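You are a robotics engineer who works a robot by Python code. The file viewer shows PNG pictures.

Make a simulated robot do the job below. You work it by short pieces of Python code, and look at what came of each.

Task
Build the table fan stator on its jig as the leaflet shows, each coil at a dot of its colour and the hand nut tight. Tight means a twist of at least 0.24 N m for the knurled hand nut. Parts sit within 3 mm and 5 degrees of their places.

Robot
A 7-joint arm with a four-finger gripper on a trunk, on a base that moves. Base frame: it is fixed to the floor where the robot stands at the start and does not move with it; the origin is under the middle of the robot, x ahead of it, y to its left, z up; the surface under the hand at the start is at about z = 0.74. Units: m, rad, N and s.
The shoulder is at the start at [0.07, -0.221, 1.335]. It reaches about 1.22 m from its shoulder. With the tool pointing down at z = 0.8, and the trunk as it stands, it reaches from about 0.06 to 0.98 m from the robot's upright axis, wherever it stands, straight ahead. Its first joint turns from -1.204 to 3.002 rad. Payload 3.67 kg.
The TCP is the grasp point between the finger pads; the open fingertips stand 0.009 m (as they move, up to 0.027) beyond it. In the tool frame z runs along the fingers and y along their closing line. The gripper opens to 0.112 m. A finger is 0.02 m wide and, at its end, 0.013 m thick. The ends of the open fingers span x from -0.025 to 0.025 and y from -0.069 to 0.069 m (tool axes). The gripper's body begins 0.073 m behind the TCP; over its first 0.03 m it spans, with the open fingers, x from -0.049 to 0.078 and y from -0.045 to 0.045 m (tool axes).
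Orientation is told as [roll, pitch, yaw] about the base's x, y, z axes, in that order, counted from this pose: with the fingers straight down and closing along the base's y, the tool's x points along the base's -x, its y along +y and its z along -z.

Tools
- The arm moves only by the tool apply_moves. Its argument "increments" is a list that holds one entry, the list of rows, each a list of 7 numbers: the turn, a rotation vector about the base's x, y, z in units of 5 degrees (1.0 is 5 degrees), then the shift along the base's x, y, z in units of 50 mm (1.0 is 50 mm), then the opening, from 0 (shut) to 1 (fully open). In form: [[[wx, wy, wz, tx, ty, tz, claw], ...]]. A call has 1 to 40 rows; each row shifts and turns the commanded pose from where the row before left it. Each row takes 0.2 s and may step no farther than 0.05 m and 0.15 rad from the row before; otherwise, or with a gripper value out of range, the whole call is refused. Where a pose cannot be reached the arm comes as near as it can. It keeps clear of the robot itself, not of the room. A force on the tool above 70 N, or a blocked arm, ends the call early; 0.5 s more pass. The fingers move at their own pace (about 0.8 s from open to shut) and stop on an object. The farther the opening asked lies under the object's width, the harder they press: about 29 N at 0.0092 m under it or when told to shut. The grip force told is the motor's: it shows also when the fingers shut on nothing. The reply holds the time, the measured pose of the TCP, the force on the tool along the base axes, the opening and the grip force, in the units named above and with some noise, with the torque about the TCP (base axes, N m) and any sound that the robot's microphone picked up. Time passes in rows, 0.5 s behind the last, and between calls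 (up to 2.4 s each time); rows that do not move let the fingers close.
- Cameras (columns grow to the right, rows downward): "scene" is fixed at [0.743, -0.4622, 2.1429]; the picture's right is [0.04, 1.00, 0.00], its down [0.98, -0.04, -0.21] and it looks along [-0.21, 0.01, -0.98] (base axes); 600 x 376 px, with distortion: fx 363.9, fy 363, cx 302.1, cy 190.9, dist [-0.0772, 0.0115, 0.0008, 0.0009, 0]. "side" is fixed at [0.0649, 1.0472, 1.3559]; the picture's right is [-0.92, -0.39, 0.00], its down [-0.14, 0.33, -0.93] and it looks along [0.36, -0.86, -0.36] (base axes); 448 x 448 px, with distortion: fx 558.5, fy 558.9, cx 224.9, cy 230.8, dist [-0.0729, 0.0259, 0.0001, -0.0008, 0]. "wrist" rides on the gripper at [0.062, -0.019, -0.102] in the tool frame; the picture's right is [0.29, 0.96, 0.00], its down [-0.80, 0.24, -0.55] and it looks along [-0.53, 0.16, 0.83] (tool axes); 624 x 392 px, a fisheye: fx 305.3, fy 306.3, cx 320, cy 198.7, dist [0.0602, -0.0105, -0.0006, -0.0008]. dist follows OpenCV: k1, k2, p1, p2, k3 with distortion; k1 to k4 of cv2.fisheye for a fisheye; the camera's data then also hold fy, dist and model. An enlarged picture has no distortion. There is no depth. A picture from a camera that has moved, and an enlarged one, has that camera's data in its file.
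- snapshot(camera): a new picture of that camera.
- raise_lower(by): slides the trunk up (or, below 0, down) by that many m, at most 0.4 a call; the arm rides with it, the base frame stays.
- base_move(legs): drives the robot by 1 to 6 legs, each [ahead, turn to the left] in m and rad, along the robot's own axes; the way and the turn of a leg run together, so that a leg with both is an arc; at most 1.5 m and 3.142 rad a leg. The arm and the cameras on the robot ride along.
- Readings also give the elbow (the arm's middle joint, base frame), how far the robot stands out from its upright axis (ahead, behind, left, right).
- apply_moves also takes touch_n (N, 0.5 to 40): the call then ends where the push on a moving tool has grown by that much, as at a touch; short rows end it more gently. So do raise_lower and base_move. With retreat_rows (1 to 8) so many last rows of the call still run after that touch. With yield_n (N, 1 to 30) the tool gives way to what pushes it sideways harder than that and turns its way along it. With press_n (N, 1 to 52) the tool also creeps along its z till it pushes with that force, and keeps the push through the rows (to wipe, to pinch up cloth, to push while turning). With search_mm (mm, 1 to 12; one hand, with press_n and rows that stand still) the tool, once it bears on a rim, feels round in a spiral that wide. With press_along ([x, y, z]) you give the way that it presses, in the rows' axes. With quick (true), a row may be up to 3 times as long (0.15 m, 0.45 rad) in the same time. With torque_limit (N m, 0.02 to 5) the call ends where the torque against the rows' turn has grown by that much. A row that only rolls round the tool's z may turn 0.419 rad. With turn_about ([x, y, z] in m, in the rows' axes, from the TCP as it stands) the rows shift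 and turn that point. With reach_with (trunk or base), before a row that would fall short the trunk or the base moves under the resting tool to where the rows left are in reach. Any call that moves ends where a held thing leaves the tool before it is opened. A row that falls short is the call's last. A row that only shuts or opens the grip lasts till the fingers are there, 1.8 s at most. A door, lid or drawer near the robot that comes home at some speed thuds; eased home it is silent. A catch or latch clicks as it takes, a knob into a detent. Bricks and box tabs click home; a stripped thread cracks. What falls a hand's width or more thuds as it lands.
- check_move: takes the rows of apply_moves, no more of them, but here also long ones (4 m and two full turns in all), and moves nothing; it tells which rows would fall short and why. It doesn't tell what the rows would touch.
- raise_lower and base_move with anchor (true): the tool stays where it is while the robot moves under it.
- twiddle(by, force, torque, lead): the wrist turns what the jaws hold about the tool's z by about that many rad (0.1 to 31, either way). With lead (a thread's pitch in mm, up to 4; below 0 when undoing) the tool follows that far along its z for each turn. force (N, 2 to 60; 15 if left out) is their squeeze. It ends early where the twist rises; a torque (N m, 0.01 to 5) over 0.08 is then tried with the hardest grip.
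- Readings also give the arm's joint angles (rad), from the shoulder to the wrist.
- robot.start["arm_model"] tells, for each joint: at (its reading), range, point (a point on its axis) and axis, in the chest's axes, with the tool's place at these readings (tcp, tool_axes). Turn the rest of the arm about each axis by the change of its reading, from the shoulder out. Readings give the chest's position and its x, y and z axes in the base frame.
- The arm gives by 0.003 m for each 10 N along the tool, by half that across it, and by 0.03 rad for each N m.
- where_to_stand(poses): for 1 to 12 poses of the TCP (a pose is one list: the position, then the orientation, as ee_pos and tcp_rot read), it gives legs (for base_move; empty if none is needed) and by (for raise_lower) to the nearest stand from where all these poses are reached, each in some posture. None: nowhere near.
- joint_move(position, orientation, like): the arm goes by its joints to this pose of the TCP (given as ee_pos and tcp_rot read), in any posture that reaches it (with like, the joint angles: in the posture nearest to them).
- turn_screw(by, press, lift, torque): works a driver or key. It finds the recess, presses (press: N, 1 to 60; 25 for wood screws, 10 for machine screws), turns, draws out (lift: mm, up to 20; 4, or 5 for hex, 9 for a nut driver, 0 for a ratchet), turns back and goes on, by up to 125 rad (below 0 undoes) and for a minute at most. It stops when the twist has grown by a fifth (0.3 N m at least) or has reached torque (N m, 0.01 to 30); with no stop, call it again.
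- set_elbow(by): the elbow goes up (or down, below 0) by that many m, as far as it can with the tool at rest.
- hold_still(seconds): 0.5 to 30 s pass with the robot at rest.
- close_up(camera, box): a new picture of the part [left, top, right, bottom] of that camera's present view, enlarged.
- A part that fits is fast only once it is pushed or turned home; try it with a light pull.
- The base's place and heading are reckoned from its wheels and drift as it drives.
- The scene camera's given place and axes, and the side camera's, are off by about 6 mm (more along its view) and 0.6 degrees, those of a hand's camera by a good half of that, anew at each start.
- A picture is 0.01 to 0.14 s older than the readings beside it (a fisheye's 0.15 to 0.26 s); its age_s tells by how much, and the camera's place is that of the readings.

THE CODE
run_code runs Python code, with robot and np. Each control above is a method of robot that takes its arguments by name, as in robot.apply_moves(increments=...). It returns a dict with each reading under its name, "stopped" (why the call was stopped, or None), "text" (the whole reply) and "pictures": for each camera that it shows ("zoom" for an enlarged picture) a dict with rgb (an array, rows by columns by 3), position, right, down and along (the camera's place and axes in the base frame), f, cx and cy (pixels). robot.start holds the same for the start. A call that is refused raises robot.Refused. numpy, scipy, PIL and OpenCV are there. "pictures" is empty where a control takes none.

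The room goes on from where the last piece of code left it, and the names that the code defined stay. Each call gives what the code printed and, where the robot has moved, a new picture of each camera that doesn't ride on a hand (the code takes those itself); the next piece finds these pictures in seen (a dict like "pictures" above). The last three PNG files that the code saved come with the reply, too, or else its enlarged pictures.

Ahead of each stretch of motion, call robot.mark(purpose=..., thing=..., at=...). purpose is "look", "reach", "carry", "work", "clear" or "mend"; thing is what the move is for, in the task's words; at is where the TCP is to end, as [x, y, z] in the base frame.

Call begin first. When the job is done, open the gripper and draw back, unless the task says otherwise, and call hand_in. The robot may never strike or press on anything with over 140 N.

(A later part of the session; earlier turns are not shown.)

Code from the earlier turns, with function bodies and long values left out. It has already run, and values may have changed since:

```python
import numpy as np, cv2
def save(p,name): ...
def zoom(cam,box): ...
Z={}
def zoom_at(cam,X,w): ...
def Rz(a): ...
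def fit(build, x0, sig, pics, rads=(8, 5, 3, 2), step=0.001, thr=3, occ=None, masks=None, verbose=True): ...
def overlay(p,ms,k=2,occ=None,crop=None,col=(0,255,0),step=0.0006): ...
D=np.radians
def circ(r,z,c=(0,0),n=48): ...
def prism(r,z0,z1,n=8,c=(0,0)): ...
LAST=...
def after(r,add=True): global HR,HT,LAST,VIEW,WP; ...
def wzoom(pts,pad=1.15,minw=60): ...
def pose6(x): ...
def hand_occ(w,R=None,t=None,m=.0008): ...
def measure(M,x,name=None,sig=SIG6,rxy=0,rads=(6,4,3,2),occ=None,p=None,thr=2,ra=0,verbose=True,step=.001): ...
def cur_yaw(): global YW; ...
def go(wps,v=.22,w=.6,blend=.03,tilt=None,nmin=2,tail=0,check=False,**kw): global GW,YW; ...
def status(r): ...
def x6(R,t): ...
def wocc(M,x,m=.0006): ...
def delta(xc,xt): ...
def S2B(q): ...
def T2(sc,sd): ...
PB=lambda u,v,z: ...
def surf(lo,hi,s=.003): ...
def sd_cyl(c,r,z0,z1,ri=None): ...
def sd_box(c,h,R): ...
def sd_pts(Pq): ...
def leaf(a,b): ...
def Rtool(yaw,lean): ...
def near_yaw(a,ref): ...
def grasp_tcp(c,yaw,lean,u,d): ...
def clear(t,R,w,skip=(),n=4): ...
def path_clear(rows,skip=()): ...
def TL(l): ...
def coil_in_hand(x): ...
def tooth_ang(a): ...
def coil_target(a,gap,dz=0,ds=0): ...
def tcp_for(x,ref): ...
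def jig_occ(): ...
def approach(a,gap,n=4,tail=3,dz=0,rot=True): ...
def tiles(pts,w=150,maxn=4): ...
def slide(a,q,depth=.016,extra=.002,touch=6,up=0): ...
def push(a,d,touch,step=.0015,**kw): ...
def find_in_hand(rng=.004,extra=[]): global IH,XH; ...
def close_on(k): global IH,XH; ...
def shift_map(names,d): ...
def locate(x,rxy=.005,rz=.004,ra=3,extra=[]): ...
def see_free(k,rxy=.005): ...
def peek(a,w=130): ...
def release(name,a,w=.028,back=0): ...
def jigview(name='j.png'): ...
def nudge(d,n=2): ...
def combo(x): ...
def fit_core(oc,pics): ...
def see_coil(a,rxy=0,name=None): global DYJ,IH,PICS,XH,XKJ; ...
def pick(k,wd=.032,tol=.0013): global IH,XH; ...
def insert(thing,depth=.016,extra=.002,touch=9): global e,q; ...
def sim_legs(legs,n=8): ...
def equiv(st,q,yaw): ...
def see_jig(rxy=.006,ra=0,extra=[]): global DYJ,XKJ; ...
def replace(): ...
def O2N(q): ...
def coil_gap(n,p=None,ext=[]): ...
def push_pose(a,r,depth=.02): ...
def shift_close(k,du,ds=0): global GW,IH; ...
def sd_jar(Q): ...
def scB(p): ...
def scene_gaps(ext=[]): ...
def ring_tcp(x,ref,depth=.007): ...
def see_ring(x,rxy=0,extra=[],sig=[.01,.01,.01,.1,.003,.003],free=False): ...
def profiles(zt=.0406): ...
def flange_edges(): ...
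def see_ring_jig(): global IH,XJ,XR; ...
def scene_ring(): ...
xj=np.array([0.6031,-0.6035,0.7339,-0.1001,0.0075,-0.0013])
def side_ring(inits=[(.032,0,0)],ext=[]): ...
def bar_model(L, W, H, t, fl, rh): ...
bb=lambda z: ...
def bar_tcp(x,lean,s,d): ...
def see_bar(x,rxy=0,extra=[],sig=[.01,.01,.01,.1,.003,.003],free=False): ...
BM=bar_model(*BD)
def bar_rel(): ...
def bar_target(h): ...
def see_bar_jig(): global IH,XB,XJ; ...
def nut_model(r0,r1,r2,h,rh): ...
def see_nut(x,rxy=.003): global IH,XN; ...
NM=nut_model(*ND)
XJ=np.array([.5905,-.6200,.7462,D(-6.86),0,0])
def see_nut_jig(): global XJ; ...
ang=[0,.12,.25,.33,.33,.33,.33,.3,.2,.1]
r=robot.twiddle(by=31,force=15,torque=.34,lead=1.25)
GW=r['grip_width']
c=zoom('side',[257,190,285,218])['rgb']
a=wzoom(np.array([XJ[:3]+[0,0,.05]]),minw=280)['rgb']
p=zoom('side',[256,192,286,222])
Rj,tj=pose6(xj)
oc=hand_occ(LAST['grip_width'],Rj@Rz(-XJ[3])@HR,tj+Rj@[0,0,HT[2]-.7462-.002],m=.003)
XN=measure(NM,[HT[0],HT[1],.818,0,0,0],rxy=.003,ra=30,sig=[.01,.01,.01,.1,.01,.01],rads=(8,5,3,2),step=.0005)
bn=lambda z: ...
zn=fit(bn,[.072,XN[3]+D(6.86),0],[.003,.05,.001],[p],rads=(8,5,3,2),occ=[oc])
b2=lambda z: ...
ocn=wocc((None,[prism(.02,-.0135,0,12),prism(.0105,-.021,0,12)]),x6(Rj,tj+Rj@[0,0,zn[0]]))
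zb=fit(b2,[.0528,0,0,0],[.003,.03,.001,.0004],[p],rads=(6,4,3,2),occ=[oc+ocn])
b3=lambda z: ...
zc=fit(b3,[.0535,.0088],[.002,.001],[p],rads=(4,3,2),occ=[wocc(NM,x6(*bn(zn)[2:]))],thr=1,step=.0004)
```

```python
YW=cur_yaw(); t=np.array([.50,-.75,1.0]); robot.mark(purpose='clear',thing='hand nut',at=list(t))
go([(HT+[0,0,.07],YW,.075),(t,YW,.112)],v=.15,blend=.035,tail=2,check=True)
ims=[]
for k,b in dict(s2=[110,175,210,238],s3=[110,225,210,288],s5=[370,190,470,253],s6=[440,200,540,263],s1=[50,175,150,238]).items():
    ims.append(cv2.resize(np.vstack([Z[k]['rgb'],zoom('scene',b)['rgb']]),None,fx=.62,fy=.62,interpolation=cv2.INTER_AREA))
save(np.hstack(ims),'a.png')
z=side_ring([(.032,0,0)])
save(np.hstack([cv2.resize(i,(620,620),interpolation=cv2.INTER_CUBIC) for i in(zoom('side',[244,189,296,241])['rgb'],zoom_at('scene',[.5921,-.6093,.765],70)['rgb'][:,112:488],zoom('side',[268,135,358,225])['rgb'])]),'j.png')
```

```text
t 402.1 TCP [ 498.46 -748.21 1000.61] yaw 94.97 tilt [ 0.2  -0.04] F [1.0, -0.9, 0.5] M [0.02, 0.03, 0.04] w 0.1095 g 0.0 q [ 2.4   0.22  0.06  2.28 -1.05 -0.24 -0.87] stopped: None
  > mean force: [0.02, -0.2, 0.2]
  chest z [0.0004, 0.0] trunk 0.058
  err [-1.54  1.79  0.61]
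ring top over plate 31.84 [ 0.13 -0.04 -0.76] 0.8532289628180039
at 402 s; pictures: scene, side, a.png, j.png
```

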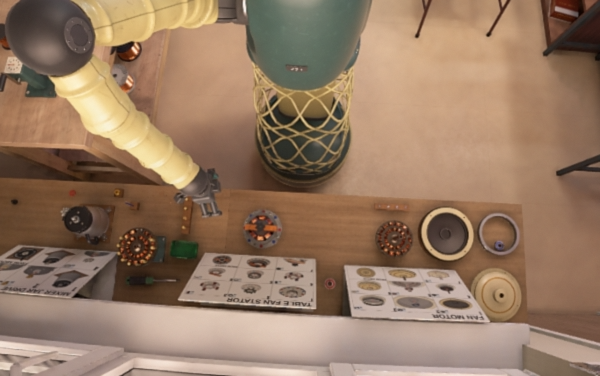

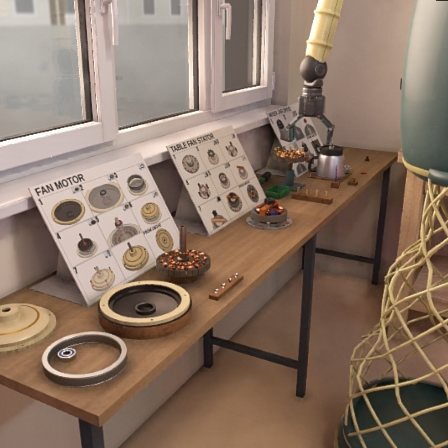

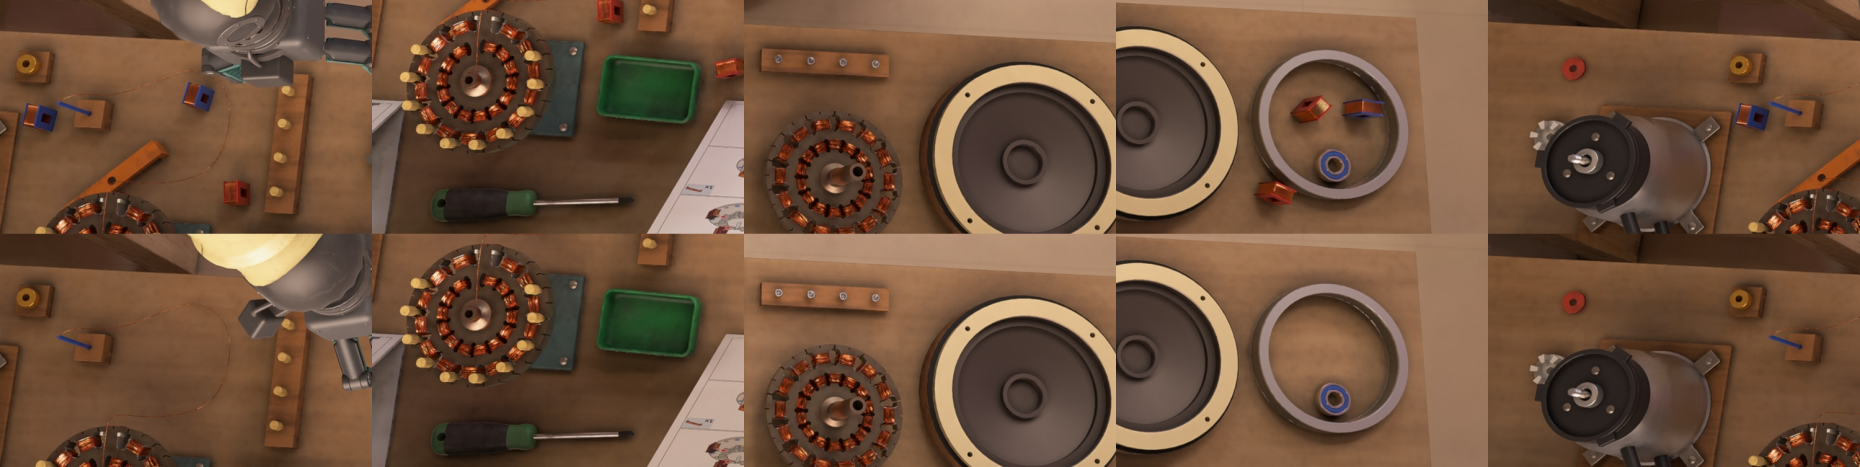

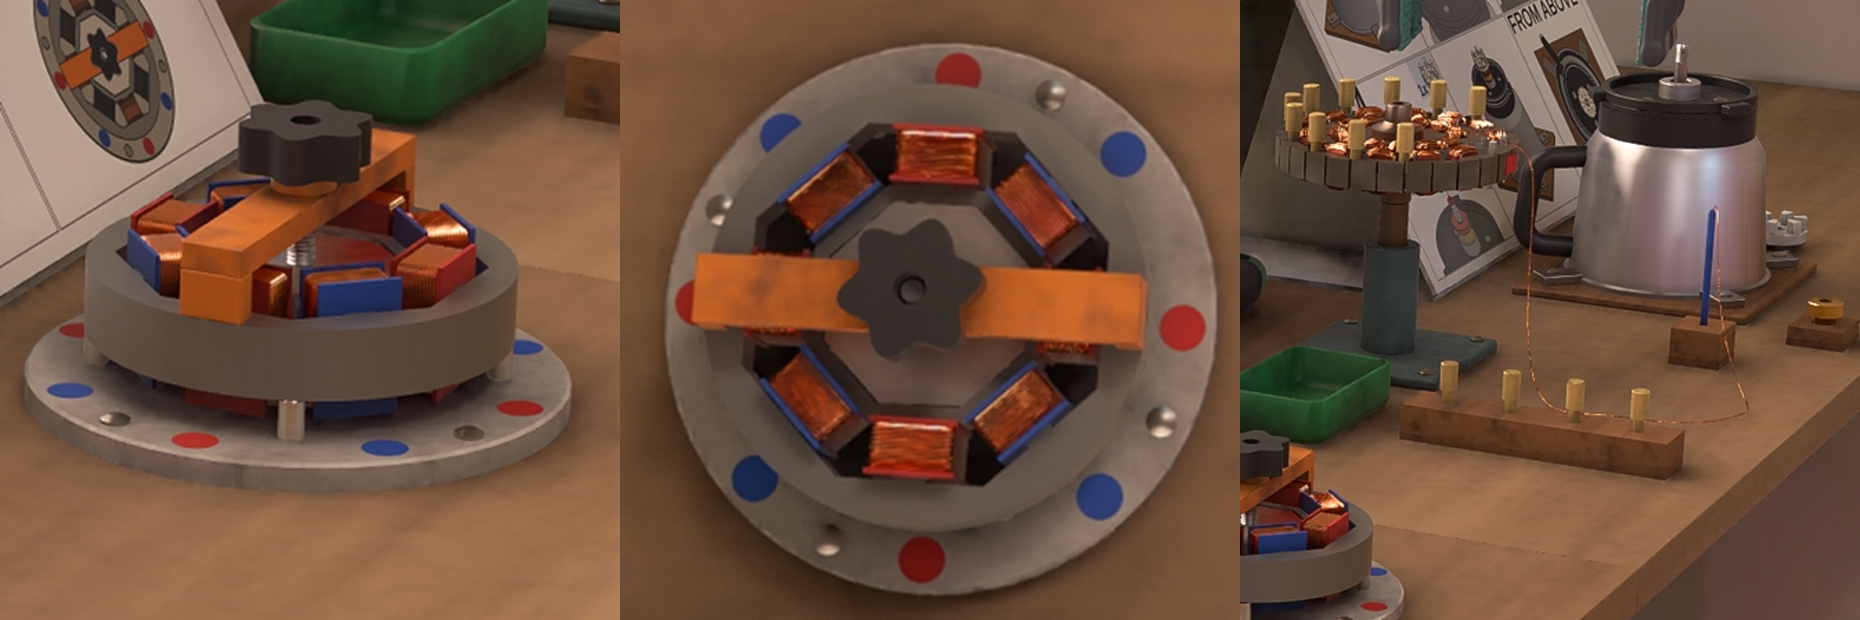

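Request:
hand_in()

```text
Handed in.
```

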